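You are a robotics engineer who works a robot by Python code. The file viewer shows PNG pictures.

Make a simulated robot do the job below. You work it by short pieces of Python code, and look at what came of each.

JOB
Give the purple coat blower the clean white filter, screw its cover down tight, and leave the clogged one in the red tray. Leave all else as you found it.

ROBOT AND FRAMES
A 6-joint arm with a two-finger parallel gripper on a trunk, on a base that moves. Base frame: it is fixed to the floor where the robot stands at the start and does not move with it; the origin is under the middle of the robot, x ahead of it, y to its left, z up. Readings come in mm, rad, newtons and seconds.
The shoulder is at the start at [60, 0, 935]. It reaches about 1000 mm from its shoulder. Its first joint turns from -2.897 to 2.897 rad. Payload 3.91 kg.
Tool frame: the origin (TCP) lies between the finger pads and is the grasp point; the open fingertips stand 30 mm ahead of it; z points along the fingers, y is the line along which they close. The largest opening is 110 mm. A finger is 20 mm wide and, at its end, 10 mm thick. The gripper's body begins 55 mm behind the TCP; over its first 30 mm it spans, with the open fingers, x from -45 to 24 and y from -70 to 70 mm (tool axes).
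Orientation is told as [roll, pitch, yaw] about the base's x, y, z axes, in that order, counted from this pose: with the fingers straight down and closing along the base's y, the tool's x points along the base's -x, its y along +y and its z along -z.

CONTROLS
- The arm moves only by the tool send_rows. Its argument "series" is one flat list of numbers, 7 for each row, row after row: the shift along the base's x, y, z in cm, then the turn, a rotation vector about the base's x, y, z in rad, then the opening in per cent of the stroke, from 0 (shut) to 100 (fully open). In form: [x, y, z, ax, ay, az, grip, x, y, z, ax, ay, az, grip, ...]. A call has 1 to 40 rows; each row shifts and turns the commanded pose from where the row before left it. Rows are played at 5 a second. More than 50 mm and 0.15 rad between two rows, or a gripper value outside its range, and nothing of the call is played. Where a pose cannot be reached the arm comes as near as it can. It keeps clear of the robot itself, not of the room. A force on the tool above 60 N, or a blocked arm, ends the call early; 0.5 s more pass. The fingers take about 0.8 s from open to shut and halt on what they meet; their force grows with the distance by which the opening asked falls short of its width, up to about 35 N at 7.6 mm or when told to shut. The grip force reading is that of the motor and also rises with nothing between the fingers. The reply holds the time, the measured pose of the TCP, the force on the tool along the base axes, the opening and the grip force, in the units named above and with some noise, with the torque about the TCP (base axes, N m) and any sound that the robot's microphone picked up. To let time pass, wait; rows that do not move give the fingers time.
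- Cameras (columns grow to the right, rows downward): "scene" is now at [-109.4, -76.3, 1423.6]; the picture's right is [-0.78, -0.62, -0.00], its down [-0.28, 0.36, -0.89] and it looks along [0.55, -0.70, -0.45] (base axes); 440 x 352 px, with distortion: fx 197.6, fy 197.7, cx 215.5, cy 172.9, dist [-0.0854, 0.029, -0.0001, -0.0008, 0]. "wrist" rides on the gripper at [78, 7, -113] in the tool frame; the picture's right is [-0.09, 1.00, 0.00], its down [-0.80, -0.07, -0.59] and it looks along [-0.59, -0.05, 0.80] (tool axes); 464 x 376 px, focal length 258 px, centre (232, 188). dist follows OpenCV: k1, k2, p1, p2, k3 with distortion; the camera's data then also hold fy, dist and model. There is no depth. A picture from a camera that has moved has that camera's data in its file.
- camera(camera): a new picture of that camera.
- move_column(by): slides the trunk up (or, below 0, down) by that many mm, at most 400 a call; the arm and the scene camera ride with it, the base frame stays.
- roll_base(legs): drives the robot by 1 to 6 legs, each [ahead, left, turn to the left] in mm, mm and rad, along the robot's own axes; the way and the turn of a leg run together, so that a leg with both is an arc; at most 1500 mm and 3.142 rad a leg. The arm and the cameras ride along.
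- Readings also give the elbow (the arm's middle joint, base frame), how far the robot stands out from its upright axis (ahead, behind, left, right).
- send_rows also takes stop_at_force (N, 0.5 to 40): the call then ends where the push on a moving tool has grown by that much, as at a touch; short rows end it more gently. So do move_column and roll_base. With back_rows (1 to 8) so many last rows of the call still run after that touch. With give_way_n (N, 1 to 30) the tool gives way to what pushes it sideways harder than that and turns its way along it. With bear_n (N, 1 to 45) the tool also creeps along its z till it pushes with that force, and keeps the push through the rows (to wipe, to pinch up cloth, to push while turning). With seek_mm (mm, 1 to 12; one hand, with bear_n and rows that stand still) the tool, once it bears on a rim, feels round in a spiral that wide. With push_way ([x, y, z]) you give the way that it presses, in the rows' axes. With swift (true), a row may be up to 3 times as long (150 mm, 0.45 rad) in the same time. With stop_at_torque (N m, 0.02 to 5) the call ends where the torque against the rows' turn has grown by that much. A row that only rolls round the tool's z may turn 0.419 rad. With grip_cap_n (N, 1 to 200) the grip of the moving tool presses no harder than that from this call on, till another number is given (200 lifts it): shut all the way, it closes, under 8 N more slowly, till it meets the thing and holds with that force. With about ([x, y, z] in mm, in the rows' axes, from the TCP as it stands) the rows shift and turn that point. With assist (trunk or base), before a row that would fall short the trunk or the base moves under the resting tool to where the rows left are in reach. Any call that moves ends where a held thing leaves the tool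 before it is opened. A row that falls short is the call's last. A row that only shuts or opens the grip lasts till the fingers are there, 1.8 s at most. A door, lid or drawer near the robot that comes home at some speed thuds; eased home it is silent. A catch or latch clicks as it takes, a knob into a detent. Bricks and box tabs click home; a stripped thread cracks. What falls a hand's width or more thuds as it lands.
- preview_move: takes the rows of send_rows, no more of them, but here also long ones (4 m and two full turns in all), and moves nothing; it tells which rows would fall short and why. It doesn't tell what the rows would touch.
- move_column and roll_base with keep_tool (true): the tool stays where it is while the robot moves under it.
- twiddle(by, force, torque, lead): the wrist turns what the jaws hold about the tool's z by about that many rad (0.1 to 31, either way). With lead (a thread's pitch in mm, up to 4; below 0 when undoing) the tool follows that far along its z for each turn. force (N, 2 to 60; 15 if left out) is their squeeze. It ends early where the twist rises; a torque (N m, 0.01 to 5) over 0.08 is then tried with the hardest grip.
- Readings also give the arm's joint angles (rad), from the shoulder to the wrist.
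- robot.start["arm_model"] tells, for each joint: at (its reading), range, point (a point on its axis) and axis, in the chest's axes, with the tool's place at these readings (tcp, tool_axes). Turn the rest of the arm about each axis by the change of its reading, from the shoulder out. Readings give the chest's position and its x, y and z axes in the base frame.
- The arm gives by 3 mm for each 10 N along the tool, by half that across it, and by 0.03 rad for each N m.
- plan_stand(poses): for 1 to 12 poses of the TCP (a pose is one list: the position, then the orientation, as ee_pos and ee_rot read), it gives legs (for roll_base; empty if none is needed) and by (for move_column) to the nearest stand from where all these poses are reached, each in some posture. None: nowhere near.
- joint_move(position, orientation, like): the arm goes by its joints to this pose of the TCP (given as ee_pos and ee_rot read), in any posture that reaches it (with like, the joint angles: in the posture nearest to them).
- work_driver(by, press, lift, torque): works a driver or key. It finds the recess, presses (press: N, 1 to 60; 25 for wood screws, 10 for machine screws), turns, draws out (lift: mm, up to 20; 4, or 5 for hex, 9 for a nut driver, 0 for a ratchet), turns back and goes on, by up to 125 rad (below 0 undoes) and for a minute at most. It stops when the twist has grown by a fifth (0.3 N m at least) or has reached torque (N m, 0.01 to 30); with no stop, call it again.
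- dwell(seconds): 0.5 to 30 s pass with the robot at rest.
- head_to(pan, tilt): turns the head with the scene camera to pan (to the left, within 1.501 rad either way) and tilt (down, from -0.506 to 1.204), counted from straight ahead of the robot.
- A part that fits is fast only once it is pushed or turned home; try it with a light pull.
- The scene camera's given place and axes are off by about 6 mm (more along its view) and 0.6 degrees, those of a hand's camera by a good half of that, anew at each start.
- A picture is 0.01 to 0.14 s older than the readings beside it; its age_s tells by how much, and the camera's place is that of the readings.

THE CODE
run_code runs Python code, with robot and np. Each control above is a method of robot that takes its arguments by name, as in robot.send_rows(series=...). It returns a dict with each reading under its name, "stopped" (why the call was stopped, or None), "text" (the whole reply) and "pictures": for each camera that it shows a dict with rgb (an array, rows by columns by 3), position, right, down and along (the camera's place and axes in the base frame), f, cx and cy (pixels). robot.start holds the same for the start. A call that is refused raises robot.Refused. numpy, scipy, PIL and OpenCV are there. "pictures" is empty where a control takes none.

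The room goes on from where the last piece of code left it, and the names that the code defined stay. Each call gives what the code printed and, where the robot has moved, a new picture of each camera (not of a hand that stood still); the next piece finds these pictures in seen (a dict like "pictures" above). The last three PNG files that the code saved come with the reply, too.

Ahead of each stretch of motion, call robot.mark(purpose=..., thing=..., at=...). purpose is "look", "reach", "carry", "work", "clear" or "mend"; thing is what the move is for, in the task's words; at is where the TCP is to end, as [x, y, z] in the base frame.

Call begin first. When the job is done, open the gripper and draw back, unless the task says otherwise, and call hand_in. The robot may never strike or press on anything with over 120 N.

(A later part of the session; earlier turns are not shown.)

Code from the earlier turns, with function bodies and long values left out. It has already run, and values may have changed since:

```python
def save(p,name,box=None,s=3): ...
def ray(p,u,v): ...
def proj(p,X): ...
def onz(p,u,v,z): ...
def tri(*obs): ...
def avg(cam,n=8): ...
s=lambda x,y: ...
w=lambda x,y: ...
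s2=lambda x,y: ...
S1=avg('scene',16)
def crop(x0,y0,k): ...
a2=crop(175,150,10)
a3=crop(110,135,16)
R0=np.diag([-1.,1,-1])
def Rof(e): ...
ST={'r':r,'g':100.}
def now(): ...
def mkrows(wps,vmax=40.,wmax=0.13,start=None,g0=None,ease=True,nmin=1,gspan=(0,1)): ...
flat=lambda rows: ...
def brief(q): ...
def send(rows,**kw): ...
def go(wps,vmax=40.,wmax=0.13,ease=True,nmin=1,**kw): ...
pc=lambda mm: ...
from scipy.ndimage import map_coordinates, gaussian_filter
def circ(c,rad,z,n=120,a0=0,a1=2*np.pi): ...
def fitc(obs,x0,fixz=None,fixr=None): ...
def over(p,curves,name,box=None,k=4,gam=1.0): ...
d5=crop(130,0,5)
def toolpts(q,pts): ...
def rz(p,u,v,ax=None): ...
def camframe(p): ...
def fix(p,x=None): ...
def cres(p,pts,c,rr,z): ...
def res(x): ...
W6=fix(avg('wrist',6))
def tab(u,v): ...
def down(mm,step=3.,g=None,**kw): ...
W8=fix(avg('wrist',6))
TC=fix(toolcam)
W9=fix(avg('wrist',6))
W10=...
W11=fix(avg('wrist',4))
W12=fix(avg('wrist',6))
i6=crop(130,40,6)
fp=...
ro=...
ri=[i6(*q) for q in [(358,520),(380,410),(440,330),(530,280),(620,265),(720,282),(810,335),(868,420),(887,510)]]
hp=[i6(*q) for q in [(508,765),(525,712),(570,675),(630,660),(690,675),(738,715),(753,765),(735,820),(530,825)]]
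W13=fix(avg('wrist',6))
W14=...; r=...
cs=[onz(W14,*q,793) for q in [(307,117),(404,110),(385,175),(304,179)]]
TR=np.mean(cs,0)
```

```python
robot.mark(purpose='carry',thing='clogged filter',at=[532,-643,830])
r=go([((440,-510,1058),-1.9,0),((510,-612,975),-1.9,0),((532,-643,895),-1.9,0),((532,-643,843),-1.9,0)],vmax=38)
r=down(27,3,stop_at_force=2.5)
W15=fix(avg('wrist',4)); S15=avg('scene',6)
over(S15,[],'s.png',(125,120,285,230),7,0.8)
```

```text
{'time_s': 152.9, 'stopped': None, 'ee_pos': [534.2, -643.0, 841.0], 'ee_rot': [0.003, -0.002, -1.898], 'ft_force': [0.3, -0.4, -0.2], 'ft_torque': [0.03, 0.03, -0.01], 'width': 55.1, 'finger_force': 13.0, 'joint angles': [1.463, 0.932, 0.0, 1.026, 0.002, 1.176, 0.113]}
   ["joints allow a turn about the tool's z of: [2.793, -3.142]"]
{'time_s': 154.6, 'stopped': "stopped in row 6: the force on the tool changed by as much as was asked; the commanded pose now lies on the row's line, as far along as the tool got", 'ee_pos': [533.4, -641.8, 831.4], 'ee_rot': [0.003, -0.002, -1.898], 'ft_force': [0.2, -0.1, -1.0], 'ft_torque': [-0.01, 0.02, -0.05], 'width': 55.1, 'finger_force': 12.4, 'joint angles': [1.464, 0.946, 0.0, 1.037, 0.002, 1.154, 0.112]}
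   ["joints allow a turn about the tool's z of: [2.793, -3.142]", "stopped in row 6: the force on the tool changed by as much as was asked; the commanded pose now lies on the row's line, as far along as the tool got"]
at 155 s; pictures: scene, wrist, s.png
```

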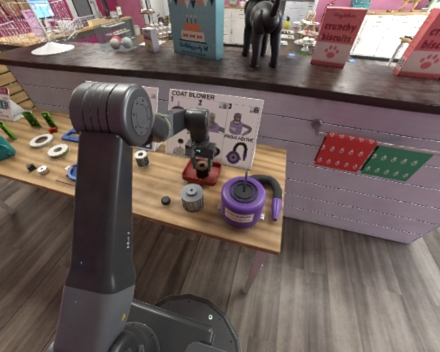

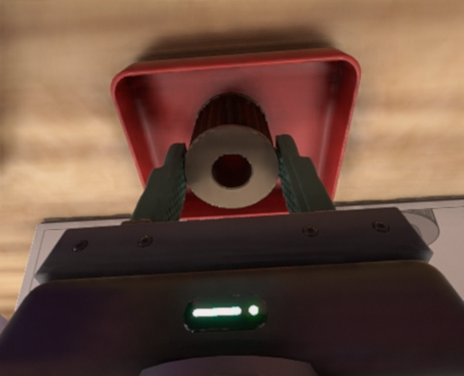

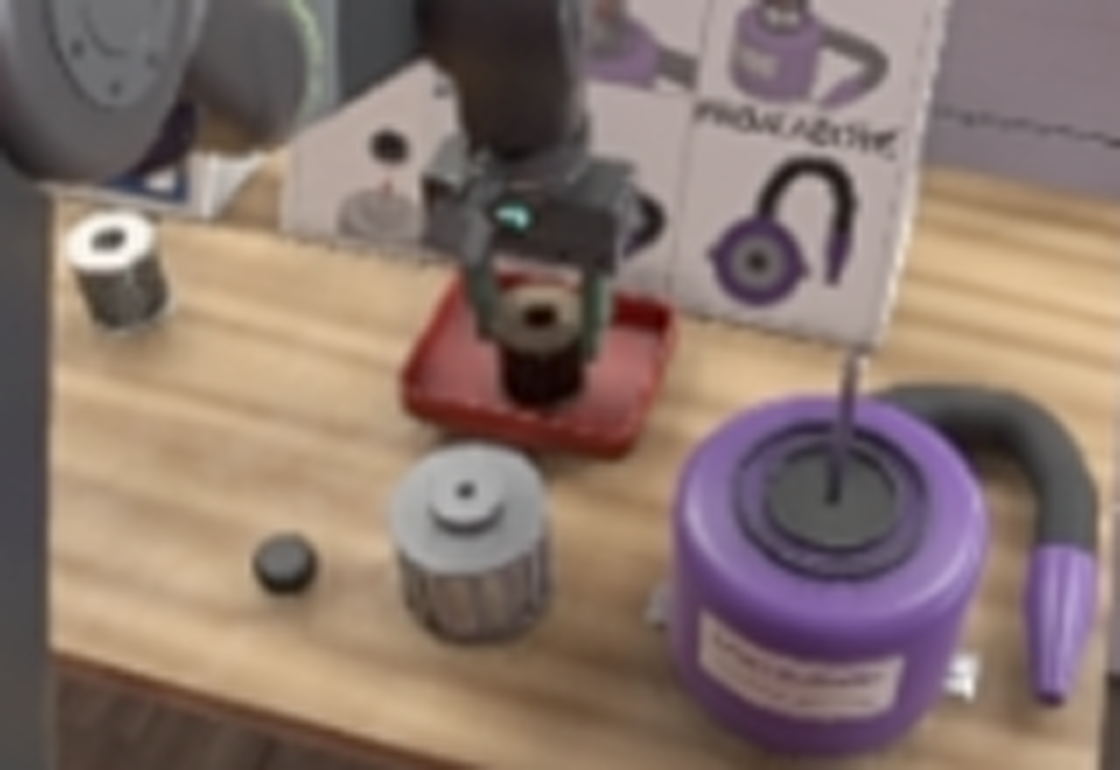

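```python
over(W6,[],'w0.png',(0,210,80,300),10,0.8)
print(onz(W6,20,257,820),onz(S1,*a3(497,308),820))
robot.mark(purpose='clear',thing='clogged filter',at=[533,-642,880])
r=send([[0,0,0,0,0,0,pc(76)]])
p0=np.array(r['ee_pos'])
robot.mark(purpose='reach',thing='clean white filter',at=[808,-730,826])
r=go([((p0[0],p0[1],872),-1.9,pc(78)),((600,-655,905),-1.9,pc(82)),((760,-712,900),-1.9,pc(86)),((806,-728,872),-1.9,pc(86))],vmax=38)
W16=fix(avg('wrist',6)); S16=avg('scene',6)
over(W16,[],'w.png',(130,20,330,230),5,0.8)
```

```text
[ 799.3 -732.8  820. ] [ 813.8 -743.3  820. ]
{'time_s': 155.3, 'stopped': None, 'ee_pos': [532.8, -642.2, 831.3], 'ee_rot': [0.003, -0.002, -1.898], 'ft_force': [0.6, -0.9, 0.6], 'ft_torque': [0.02, 0.0, 0.03], 'width': 76.3, 'finger_force': 0.1, 'joint angles': [1.464, 0.948, 0.0, 1.031, 0.003, 1.157, 0.112]}
   ['mean force: [-0.12, 0.05, 0.07]', "joints allow a turn about the tool's z of: [2.793, -3.142]"]
{'time_s': 158.5, 'stopped': None, 'ee_pos': [806.2, -727.0, 870.7], 'ee_rot': [-0.007, -0.004, -1.91], 'ft_force': [0.6, -0.5, 0.2], 'ft_torque': [-0.04, -0.01, -0.02], 'width': 86.5, 'finger_force': 0.1, 'joint angles': [1.045, 1.035, 0.0, 0.735, -0.009, 1.37, 0.543]}
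   ["joints allow a turn about the tool's z of: [2.443, -3.491]"]
at 159 s; pictures: scene, wrist, w0.png, w.png
```

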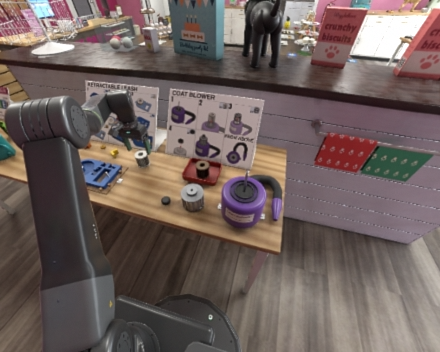

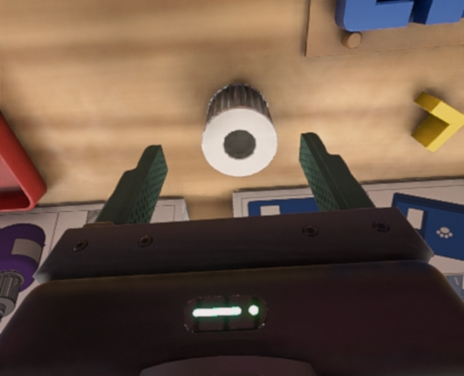

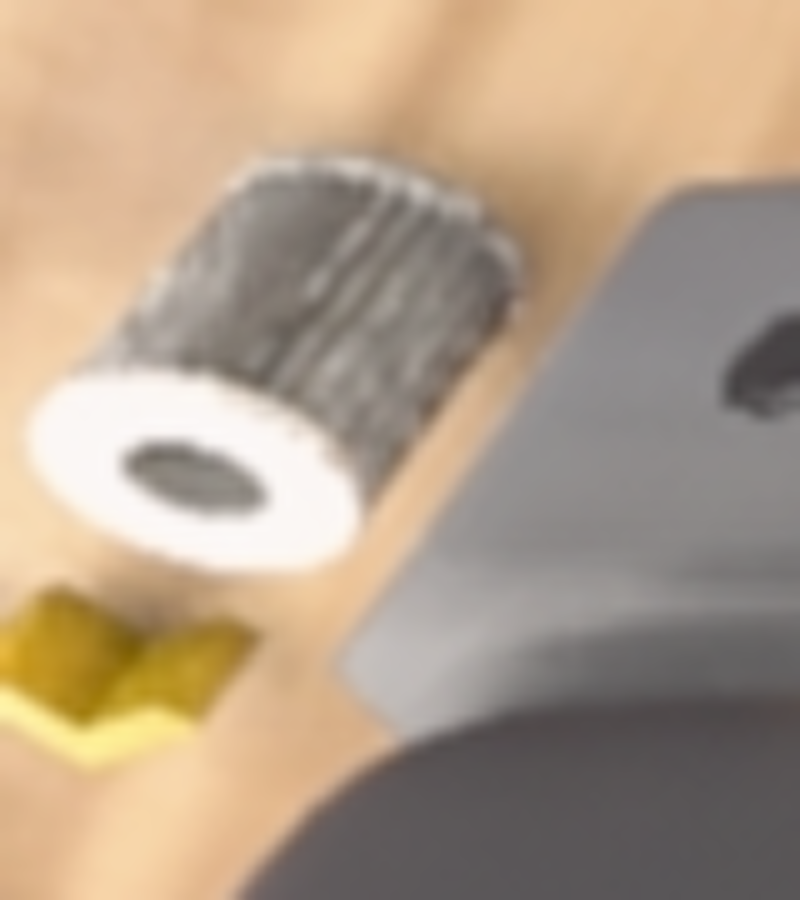

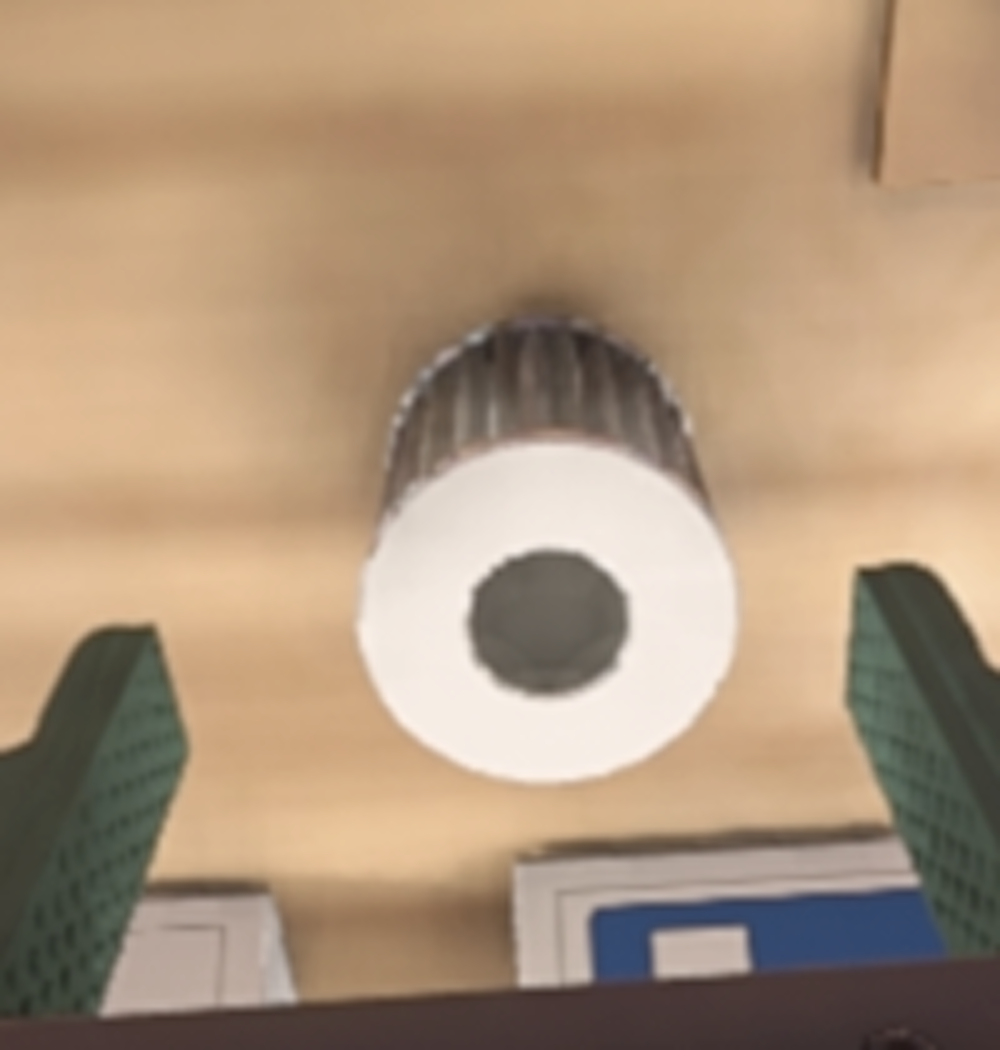

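```python
j5=crop(130,20,5)
of=[d5(*q) for q in [(275,840),(305,725),(400,650),(505,627),(610,645),(710,728),(743,830),(700,960),(610,1022),(510,1037),(400,1015),(305,935)]]
nf=[j5(*q) for q in [(358,620),(375,540),(430,475),(490,445),(548,436),(620,448),(690,495),(728,555),(738,615),(718,690),(650,757),(545,784),(440,758),(380,690)]]
print('old in hand',fitc([(TC,of)],[0,0,27.4,5],fixr=27.4))
print('new',fitc([(TC,nf)],[0,0,27.4,50],fixr=27.4))
print('new world',fitc([(W16,nf)],[806,-728,27.4,820],fixr=27.4))
nb=[j5(*q) for q in [(392,425),(420,372),(470,333),(535,314),(600,325),(655,367),(688,425)]]
print('new bottom',fitc([(TC,nb)],[0,0,27.4,107],fixz=107))
ob=[d5(*q) for q in [(335,570),(375,510),(430,475),(495,462),(560,470),(620,500),(668,555)]]
print('old bottom',fitc([(TC,ob)],[0,0,27.4,62],fixz=62))
```

```text
old in hand (array([ 0.6,  0.4, -0.2,  7.9]), np.float64(0.6862435485580689))
new (array([-5. ,  5.6, -2.8, 50.4]), np.float64(0.3176002147836187))
new world (array([ 808.2, -733.7,   26.2,  820.3]), np.float64(0.3222951351445126))
new bottom (array([ -3.9,   5.7,  27.3, 107. ]), np.float64(0.1551310986037943))
old bottom (array([ 2.3, -0. , 27. , 62. ]), np.float64(0.13504165442167176))
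at 159 s; pictures: none, as the robot has not moved
```

```python
def tshift(d):
    q=ST['r']; R=Rof(q['ee_rot']).as_matrix()@R0
    return np.array(q['ee_pos'])+R@np.array(d,float)
tg=tshift((-5.6,5.2,42.5)); print(tg)
robot.mark(purpose='reach',thing='clean white filter',at=[float(x) for x in tg])
rows=mkrows([((tg[0],tg[1],tg[2]+18),None,pc(76)),(tg,None,pc(68))],vmax=18)
rows+=[[0,0,0,0,0,0,0]]
r=send(rows,grip_cap_n=14)
NG=dict(r); W17=fix(avg('wrist',6))
over(W17,[],'w.png',(130,0,330,230),5,0.8)
```

```text
[ 808.9 -734.1  828.2]
{'time_s': 161.0, 'stopped': None, 'ee_pos': [809.3, -734.7, 829.0], 'ee_rot': [-0.001, 0.001, -1.909], 'ft_force': [-0.2, 0.4, 0.1], 'ft_torque': [-0.05, 0.0, -0.01], 'width': 54.9, 'finger_force': 12.3, 'joint angles': [1.045, 1.098, 0.0, 0.73, -0.003, 1.312, 0.543]}
   ["joints allow a turn about the tool's z of: [2.443, -3.491]"]
at 161 s; pictures: scene, wrist, w.png
```

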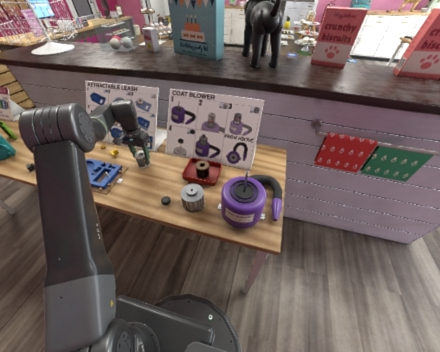

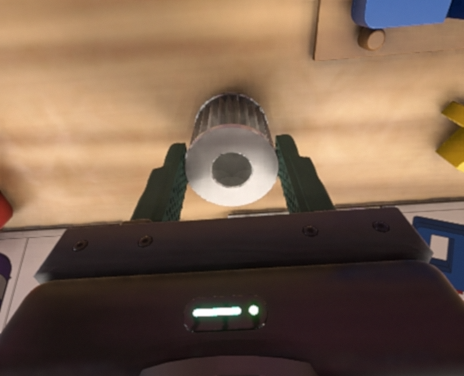

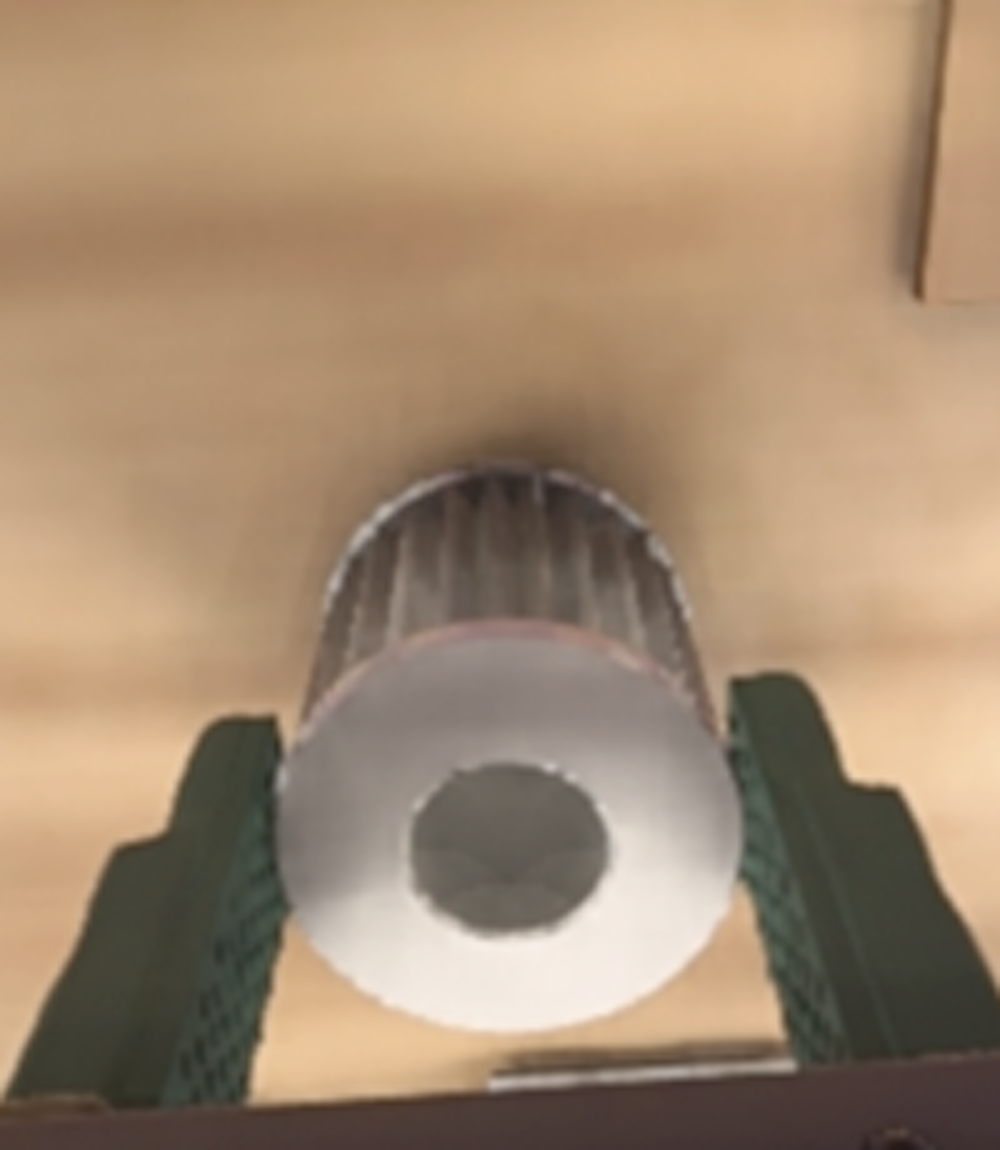

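```python
robot.mark(purpose='carry',thing='clean white filter',at=[396,-447.5,946])
p0=np.array(r['ee_pos'])
r=go([((p0[0]-3,p0[1]+5,862),None,0),((650,-610,1000),None,0),((460,-490,1064),None,0),((396,-447.5,1060),(0,0,-1.9),0)],vmax=40)
W18=fix(avg('wrist',6)); S18=avg('scene',6)
over(W18,[],'w.png',(130,0,330,230),5,0.7)
over(S18,[],'s.png',(175,110,285,230),9,0.8)
```

```text
{'time_s': 165.5, 'stopped': None, 'ee_pos': [396.0, -447.5, 1060.4], 'ee_rot': [-0.001, 0.0, -1.9], 'ft_force': [0.3, 0.2, -0.6], 'ft_torque': [0.01, -0.01, -0.01], 'width': 54.9, 'finger_force': 13.0, 'joint angles': [1.812, 0.51, 0.0, 1.114, -0.002, 1.515, -0.236]}
   ["joints allow a turn about the tool's z of: [3.142, -2.618]"]
at 166 s; pictures: scene, wrist, w.png, s.png
```

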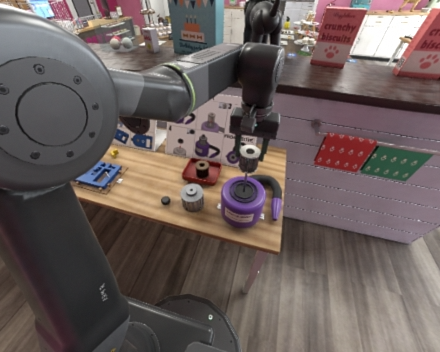

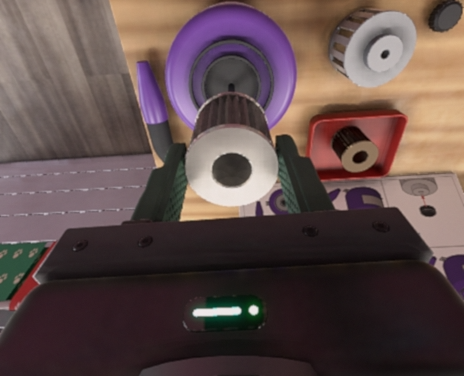

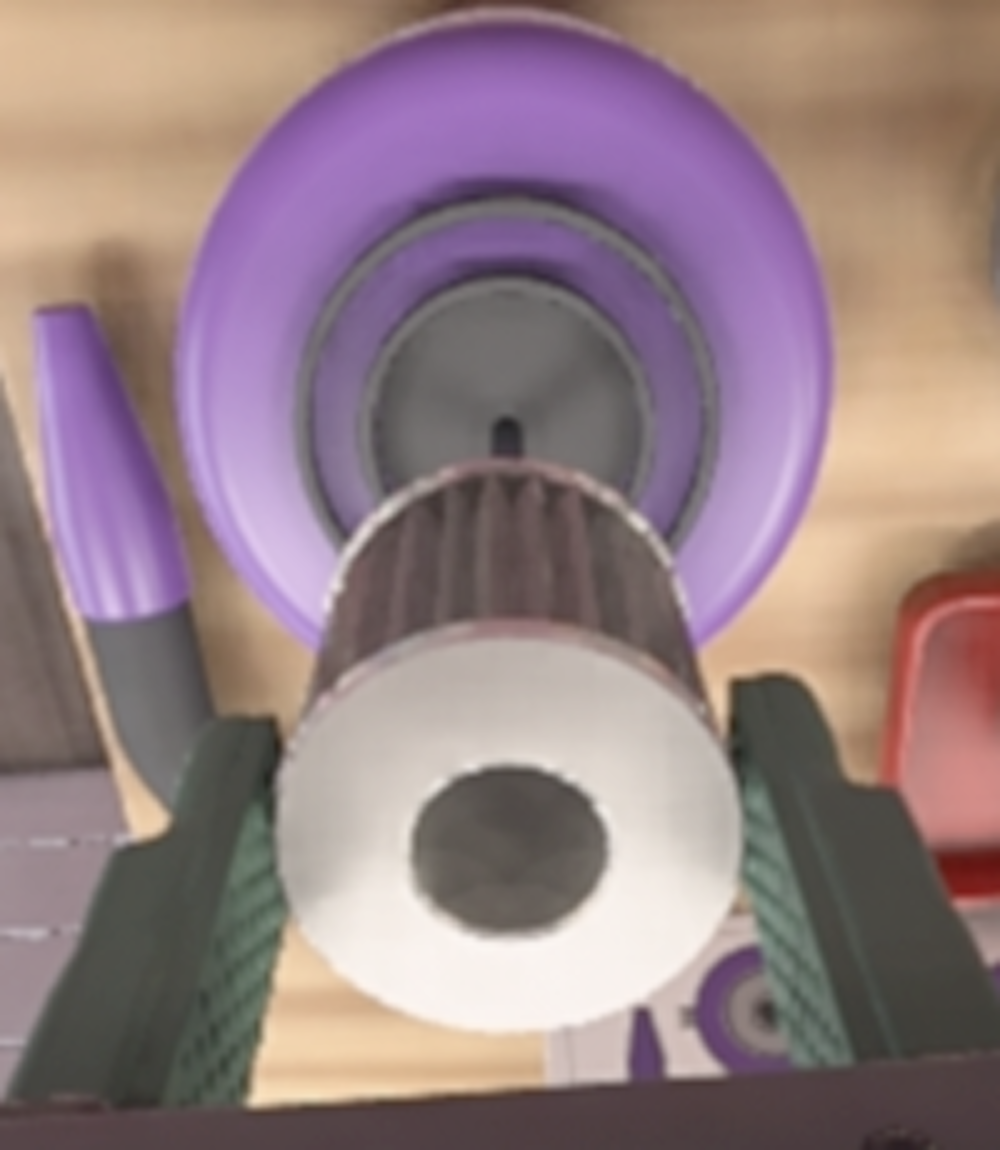

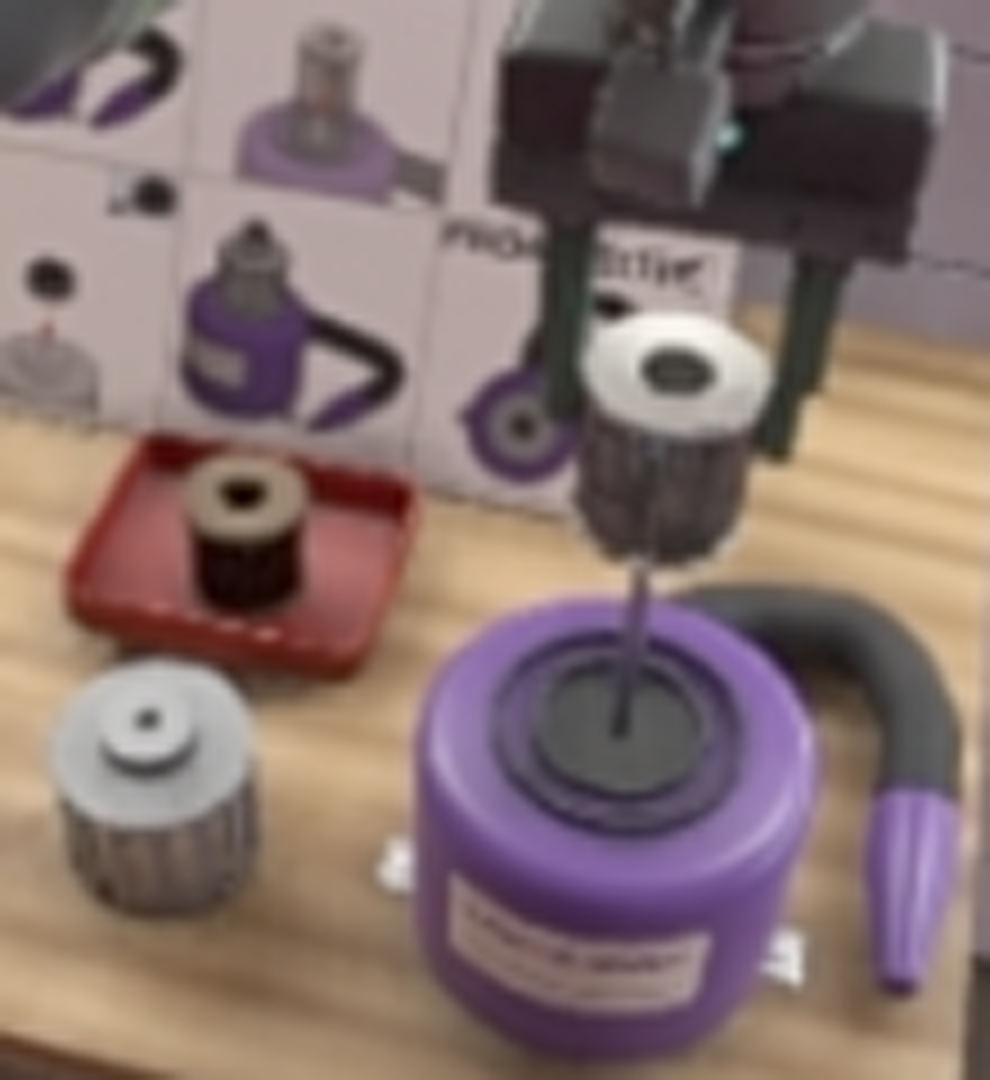

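```python
def tdir(dx,dy):
    R=Rof(ST['r']['ee_rot']).as_matrix()@R0; return (R@np.array([dx,dy,0.]))[:2]
d=tdir(1.0,1.6); p0=np.array(r['ee_pos'])
r=go([((p0[0]+d[0],p0[1]+d[1],1035),None,0),((p0[0]+d[0],p0[1]+d[1],958),None,0)],vmax=16)
W19=fix(avg('wrist',6))
over(W19,[],'w.png',(130,40,330,230),6,0.6)
```

```text
{'time_s': 167.7, 'stopped': None, 'ee_pos': [398.0, -448.6, 957.7], 'ee_rot': [-0.001, 0.0, -1.9], 'ft_force': [0.0, 1.1, 0.0], 'ft_torque': [0.0, 0.01, -0.01], 'width': 54.9, 'finger_force': 13.4, 'joint angles': [1.808, 0.581, 0.0, 1.302, -0.002, 1.253, -0.23]}
   ["joints allow a turn about the tool's z of: [3.142, -2.618]"]
at 168 s; pictures: scene, wrist, w.png
```

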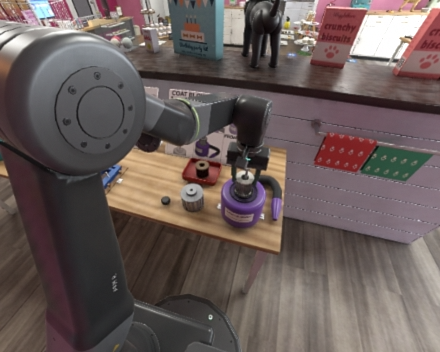

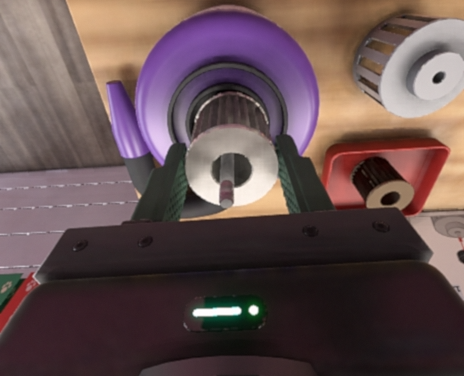

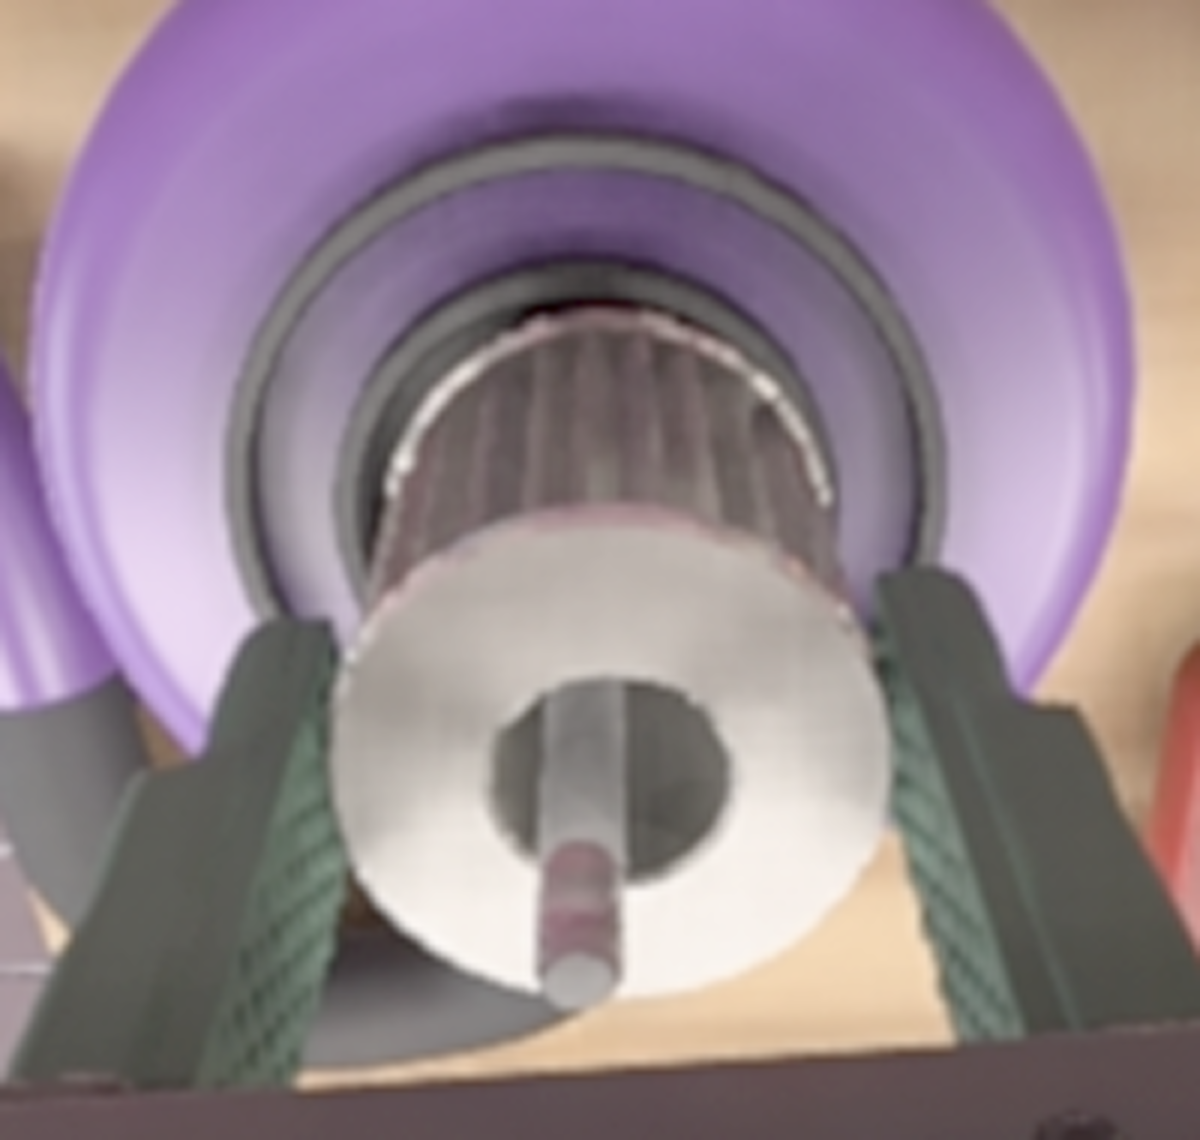

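```python
def edgefit(img,c,rad,z,cam=None,arc=(-1.3,1.3),span=2.0,fixr=None,fixz=None,sign=None,it=3,ch=None):
    """refine a circle (tool frame) on image edges; arc about +x"""
    cam=cam or TC
    I=gaussian_filter(img['rgb'].astype(float),(0.5,0.5,0))
    x=np.array([c[0],c[1],rad,z],float)
    for k in range(it):
        pts=[]
        for a in np.linspace(arc[0],arc[1],50):
            rs=x[2]+np.linspace(-span,span,41)/(1+k*0.5)
            uv=proj(cam,np.c_[x[0]+rs*np.cos(a),x[1]+rs*np.sin(a),np.full(41,x[3])])
            V=np.stack([map_coordinates(I[...,j],[uv[:,1],uv[:,0]],order=3) for j in range(3)],1)
            if ch is None: g=np.linalg.norm(np.gradient(V,axis=0),axis=1)
            else: g=np.gradient(V@np.array(ch,float))
            i=np.argmax(g)
            if 0<i<40: pts.append(uv[i])
        y,e=fitc([(cam,pts)],x,fixz=fixz,fixr=fixr)
        x=y.copy()
        if fixr is not None: x[2]=fixr
        if fixz is not None: x[3]=fixz
    return x,round(float(e),2),len(pts)
PU=[0.3,-0.8,1.0]  # purple rising outward
for n,W_,c,z in [('W12',W12,(3.6,1.8),58),('W13',W13,(1.5,0.3),58),('W14',W14,(1,-1),175),('W18',W18,(3,1),172),('W19',W19,(1.5,-2.4),70)]:
    print(n,edgefit(W_,c,45.6,z,arc=(-1.7,1.7),span=2.5,fixz=z,ch=PU))
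for n,W_ in [('W14',W14),('W18',W18)]:
    print(n,'bottom',edgefit(W_,(1.5,0),27.3,65,arc=(-0.9,0.9),span=1.5,fixz=65))
```

```text
W12 (array([ 4. ,  2.1, 45.5, 58. ]), 0.28, 50)
W13 (array([ 2.1, -0.1, 45.4, 58. ]), 0.3, 50)
W14 (array([  0.6,  -1.8,  46.1, 175. ]), 0.17, 44)
W18 (array([  3. ,   0.7,  46. , 172. ]), 0.22, 44)
W19 (array([ 1.6, -2.5, 45.9, 70. ]), 0.21, 50)
W14 bottom (array([ 0.5, -0. , 27.7, 65. ]), 0.27, 37)
W18 bottom (array([ 4.3, -1.2, 24.3, 65. ]), 0.4, 40)
at 168 s; pictures: none, as the robot has not moved
```

```python
d=tdir(-0.7,-2.2)
rows=[[d[0]/10,d[1]/10,-0.1,0,0,0,0]]+[[0,0,-0.2,0,0,0,0]]*8
r=send(rows,stop_at_force=4)
W20=fix(avg('wrist',6))
z=r['ee_pos'][2]-887.8
print(edgefit(W20,(2,0),45.6,z,arc=(-1.7,1.7),span=2.5,fixz=z,ch=PU))
over(W20,[],'w.png',(130,40,330,230),6,0.6)
```

```text
{'time_s': 169.8, 'stopped': "stopped in row 8: the force on the tool changed by as much as was asked; the commanded pose now lies on the row's line, as far along as the tool got", 'ee_pos': [395.0, -447.4, 948.7], 'ee_rot': [0.001, 0.0, -1.9], 'ft_force': [1.0, -0.1, -0.1], 'ft_torque': [0.0, 0.05, 0.01], 'width': 54.9, 'finger_force': 12.9, 'joint angles': [1.813, 0.593, 0.0, 1.309, -0.002, 1.234, -0.236]}
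   ["joints allow a turn about the tool's z of: [3.142, -2.618]", "stopped in row 8: the force on the tool changed by as much as was asked; the commanded pose now lies on the row's line, as far along as the tool got"]
(array([ 2.2,  0.6, 45.6, 60.9]), 0.29, 50)
at 170 s; pictures: scene, wrist, w.png
```

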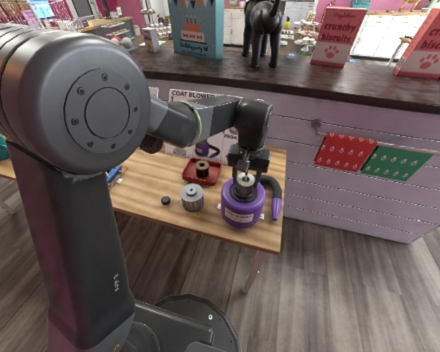

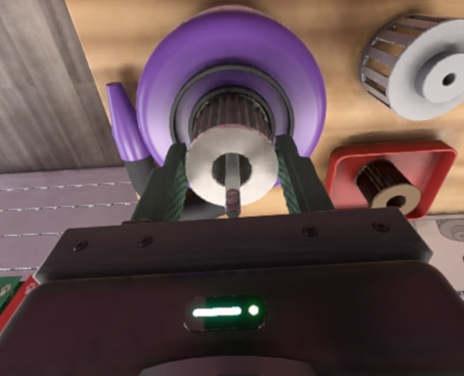

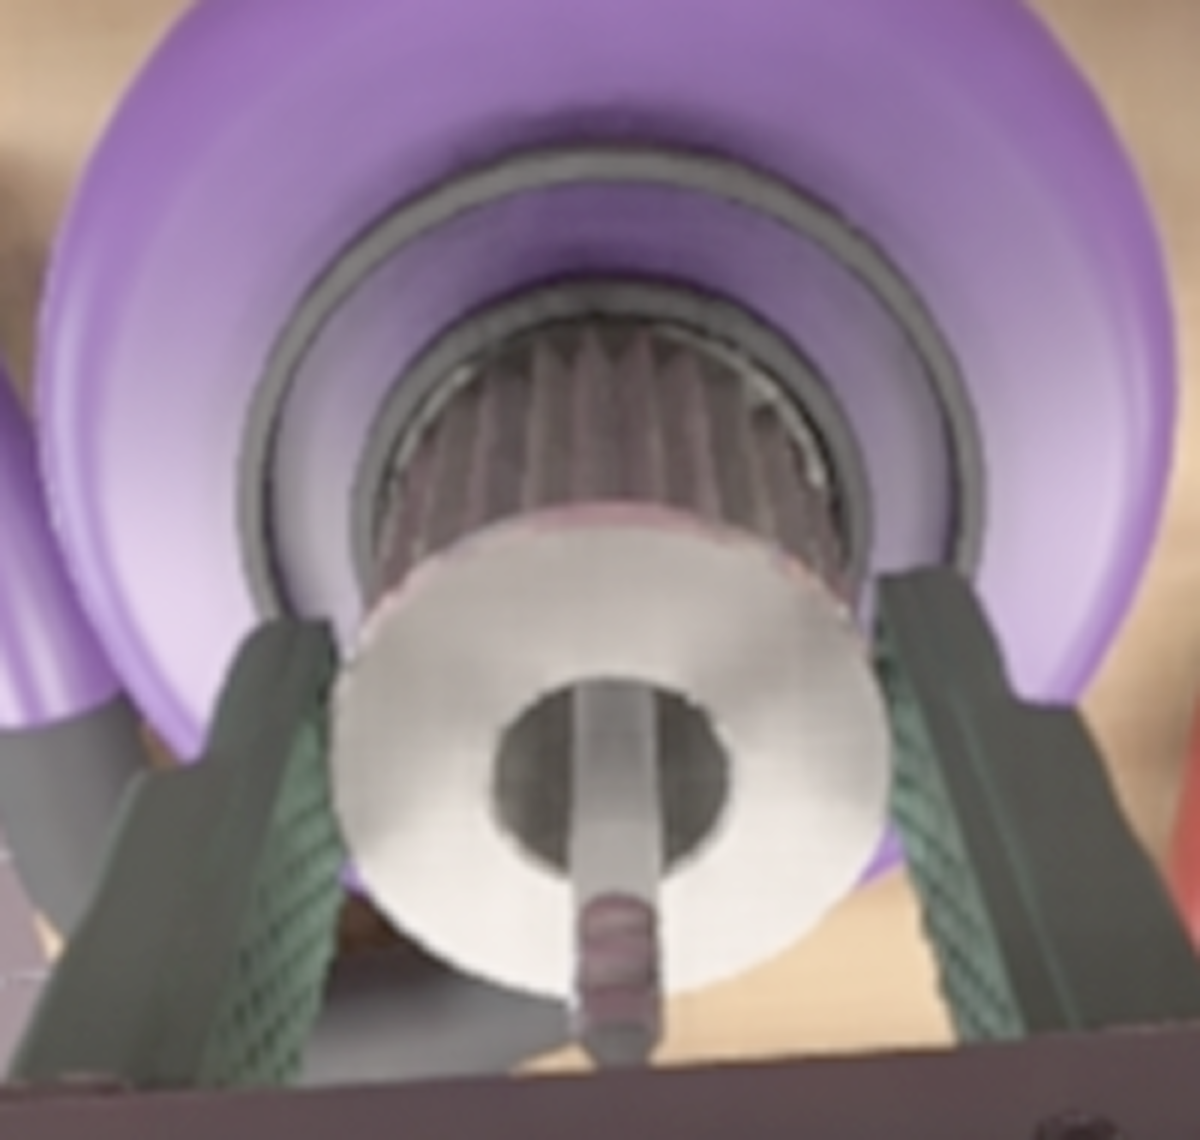

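```python
robot.mark(purpose='clear',thing='clean white filter',at=[395,-447.5,1020])
r=send([[0,0,0,0,0,0,pc(76)]])
W21=fix(avg('wrist',6))
for n,W_,z in [('old',W12,58),('new',W21,60.5)]:
    ring=edgefit(W_,(3,1),45.6,z,arc=(-1.7,1.7),span=2.5,fixr=45.6,ch=PU)
    top=edgefit(W_,(2,1),27.4,z-51,arc=(1.9,4.4),span=2.0,fixz=z-51)
    hole=edgefit(W_,(2,1),11.5,z-51,arc=(-2.3,2.3),span=1.8,fixz=z-51)
    print(n,ring,top,hole)
over(W21,[],'w.png',(130,40,330,230),6,0.6)
```

```text
{'time_s': 170.6, 'stopped': None, 'ee_pos': [394.6, -447.3, 948.5], 'ee_rot': [0.001, 0.0, -1.9], 'ft_force': [-0.4, 0.7, 0.3], 'ft_torque': [0.01, 0.0, 0.0], 'width': 76.1, 'finger_force': 0.1, 'joint angles': [1.813, 0.595, 0.0, 1.306, 0.0, 1.237, -0.236]}
   ['mean force: [-0.12, 0.21, -0.22]', "joints allow a turn about the tool's z of: [3.142, -2.618]"]
old (array([ 3.7,  2.1, 45.6, 58.6]), 0.27, 50) (array([ 3.9,  1.6, 28.6,  7. ]), 0.54, 44) (array([ 2.1,  2.2, 11.8,  7. ]), 0.57, 49)
new (array([ 2.7,  0.5, 45.6, 61.1]), 0.28, 50) (array([ 0.5, -0.1, 27.7,  9.5]), 0.18, 44) (array([ 0.1,  0.1, 11.7,  9.5]), 0.46, 50)
at 171 s; pictures: scene, wrist, w.png
```

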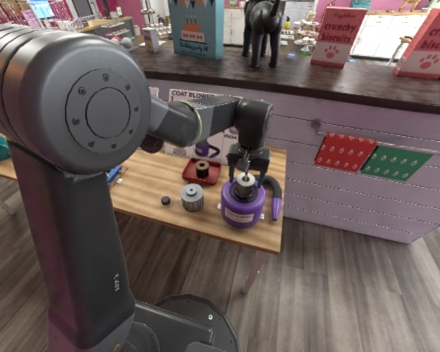

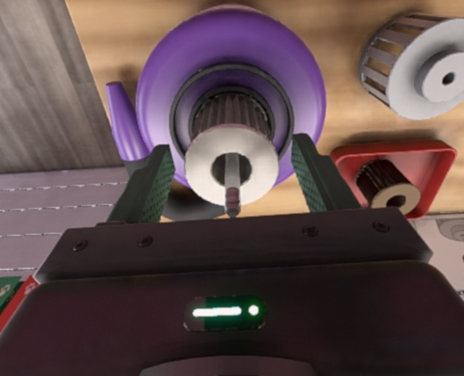

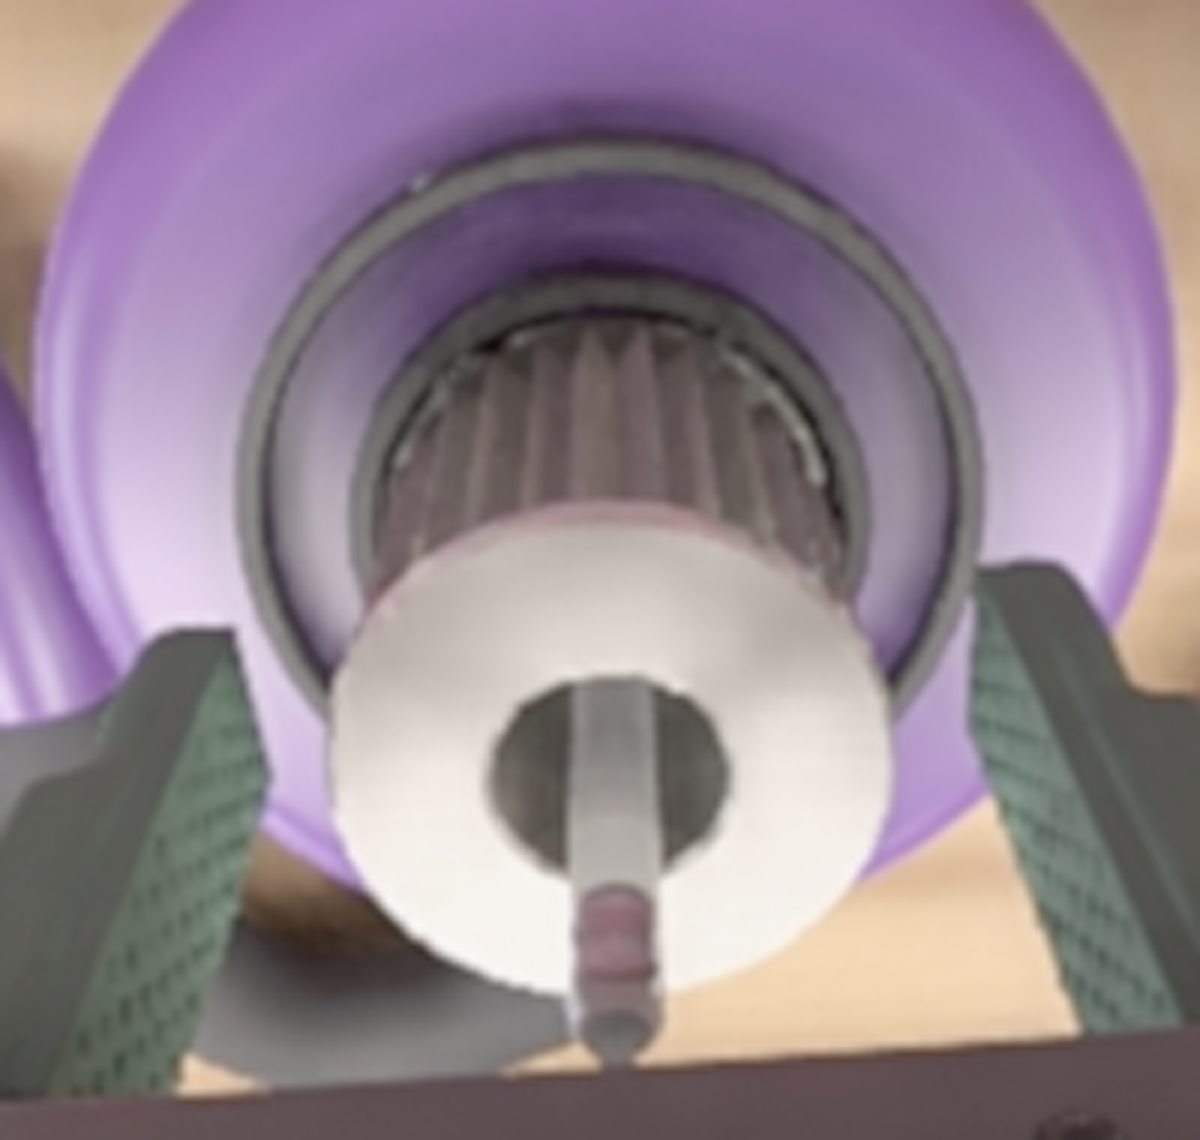

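```python
robot.mark(purpose='reach',thing='cover',at=[572.4,-496.5,832])
p0=np.array(r['ee_pos'])
r=go([((p0[0],p0[1],990),None,pc(78)),((p0[0]+3,p0[1]-0.6,1022),None,pc(82)),((465,-466,1026),None,pc(92)),((555,-492,960),None,pc(102)),((572.4,-496.5,890),None,pc(102)),((572.4,-496.5,832),None,pc(102))],vmax=38)
W22=fix(avg('wrist',6))
for n,W_ in [('W9',W9),('W10',W10),('W11',W11),('W22',W22)]:
    print(n,edgefit(W_,(1.5,0),5.0,-11.5,arc=(-3.1,3.1) if n!='W9' else (-1.5,1.5),span=2.5,fixz=-11.5,ch=[1,1,1]))
over(W22,[],'w.png',(130,50,330,230),6,0.7)
```

```text
{'time_s': 174.2, 'stopped': None, 'ee_pos': [574.0, -496.9, 831.8], 'ee_rot': [-0.004, -0.002, -1.892], 'ft_force': [-0.1, 0.4, -0.1], 'ft_torque': [-0.01, 0.0, 0.03], 'width': 102.3, 'finger_force': 0.0, 'joint angles': [1.443, 0.672, 0.0, 1.574, -0.007, 0.892, 0.133]}
   ["joints allow a turn about the tool's z of: [2.793, -3.142]"]
W9 (array([  1.9,   0.3,   4.7, -11.5]), 0.78, 50)
W10 (array([  1.4,   0.3,   4.6, -11.5]), 0.78, 50)
W11 (array([  1.7,   0.4,   4.5, -11.5]), 0.8, 50)
W22 (array([  1.5,  -1.1,   4.7, -11.5]), 0.66, 50)
at 174 s; pictures: scene, wrist, w.png
```

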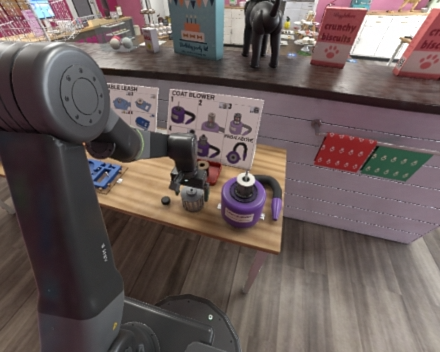

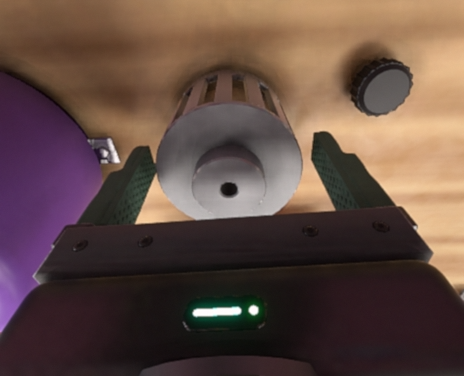

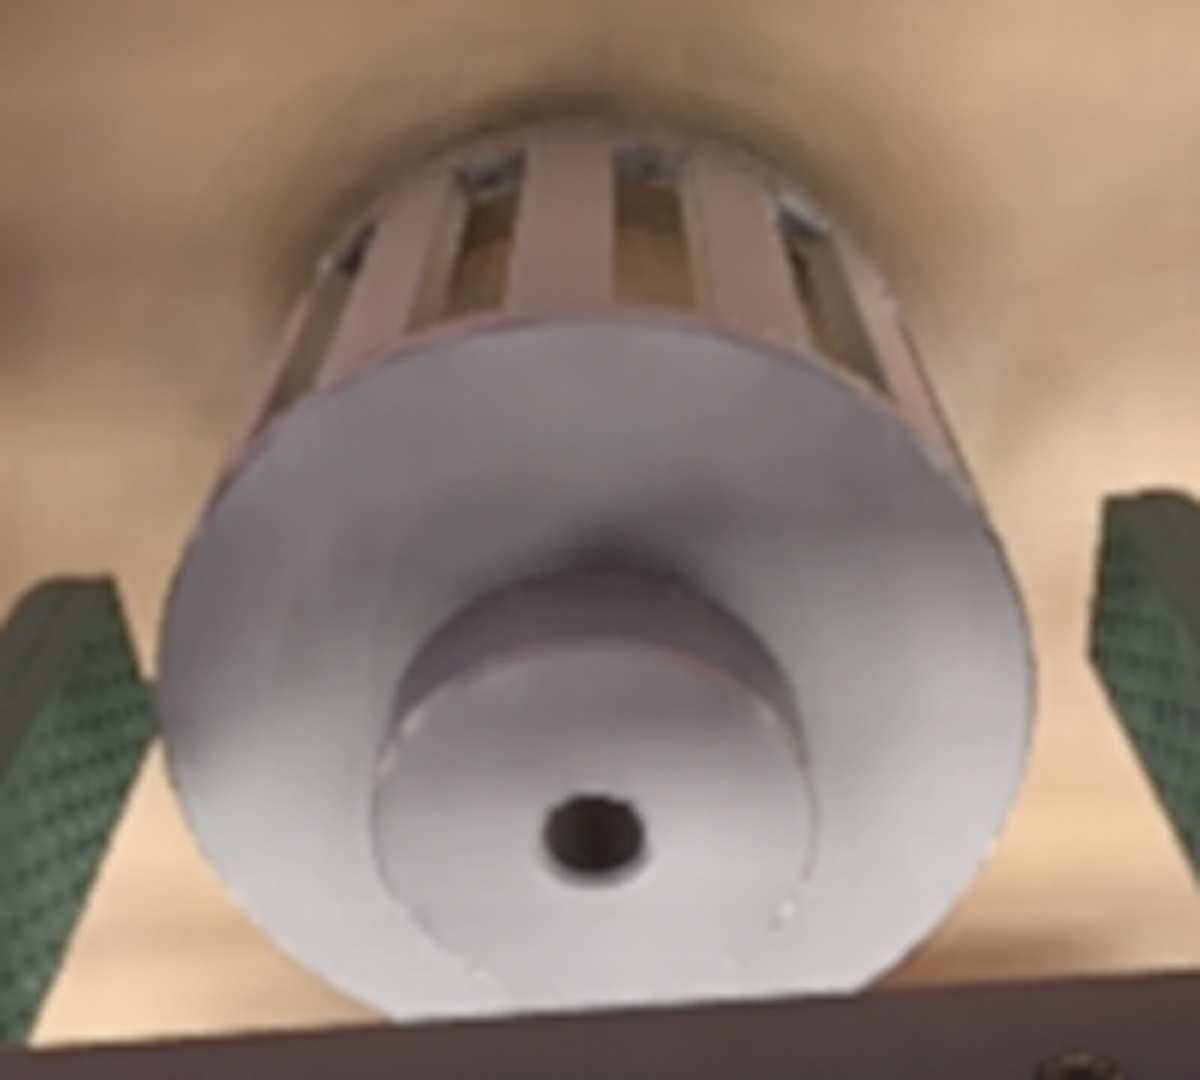

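```python
robot.mark(purpose='reach',thing='cover',at=[573,-496.5,832])
r=send([[0,0,0,0,0,0,0]],grip_cap_n=20)
robot.mark(purpose='carry',thing='cover',at=[395.3,-447.8,952])
p0=np.array(r['ee_pos'])
assert 80<r['width']<86
r=go([((p0[0],p0[1],890),None,0),((556,-492,990),None,0),((475,-469,1068),None,0),((402,-449.5,1070),None,0),((395.3,-447.8,1045),None,0),((395.3,-447.8,997),None,0)],vmax=32)
W23=fix(avg('wrist',6)); S23=avg('scene',6)
print('hole',edgefit(W23,(1.5,0),5.0,-11.5,arc=(-3.1,3.1),span=2.5,fixz=-11.5,ch=[1,1,1]))
print('ref ring W9',edgefit(W9,(2,0),45.6,64,arc=(-1.25,1.25),span=2.5,fixz=64,ch=PU))
print('ref ring W8',edgefit(W8,(2,0),45.6,64,arc=(-1.25,1.25),span=2.5,fixz=64,ch=PU))
z=r['ee_pos'][2]-887.8
print('ring',edgefit(W23,(2,0),45.6,z,arc=(-0.9,0.9),span=3,fixz=z,fixr=45.7,ch=PU))
over(W23,[],'w.png',(130,0,330,230),5,0.7)
over(S23,[],'s.png',(205,110,285,230),9,0.8)
```

```text
{'time_s': 175.9, 'stopped': None, 'ee_pos': [573.7, -496.9, 831.8], 'ee_rot': [0.0, -0.007, -1.893], 'ft_force': [1.4, -0.3, 1.3], 'ft_torque': [-0.05, 0.04, 0.03], 'width': 83.6, 'finger_force': 20.5, 'joint angles': [1.445, 0.672, 0.0, 1.576, -0.003, 0.885, 0.127]}
   ['mean force: [-0.09, 0.07, 0.45]', "joints allow a turn about the tool's z of: [2.793, -3.142]"]
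{'time_s': 179.9, 'stopped': None, 'ee_pos': [393.7, -450.3, 997.8], 'ee_rot': [0.001, -0.006, -1.892], 'ft_force': [-0.4, -0.2, -1.0], 'ft_torque': [-0.03, 0.01, 0.0], 'width': 83.6, 'finger_force': 20.9, 'joint angles': [1.813, 0.552, 0.0, 1.229, 0.002, 1.354, -0.243]}
   ["joints allow a turn about the tool's z of: [3.142, -2.618]"]
hole (array([  1.4,   0.4,   4.7, -11.5]), 0.71, 50)
ref ring W9 (array([ 3.2,  0.9, 45.1, 64. ]), 0.19, 50)
ref ring W8 (array([ 3.8,  1.2, 45. , 64. ]), 0.25, 50)
ring (array([  4.7,   1.4,  45.7, 110. ]), 0.14, 50)
at 180 s; pictures: scene, wrist, w.png, s.png
```

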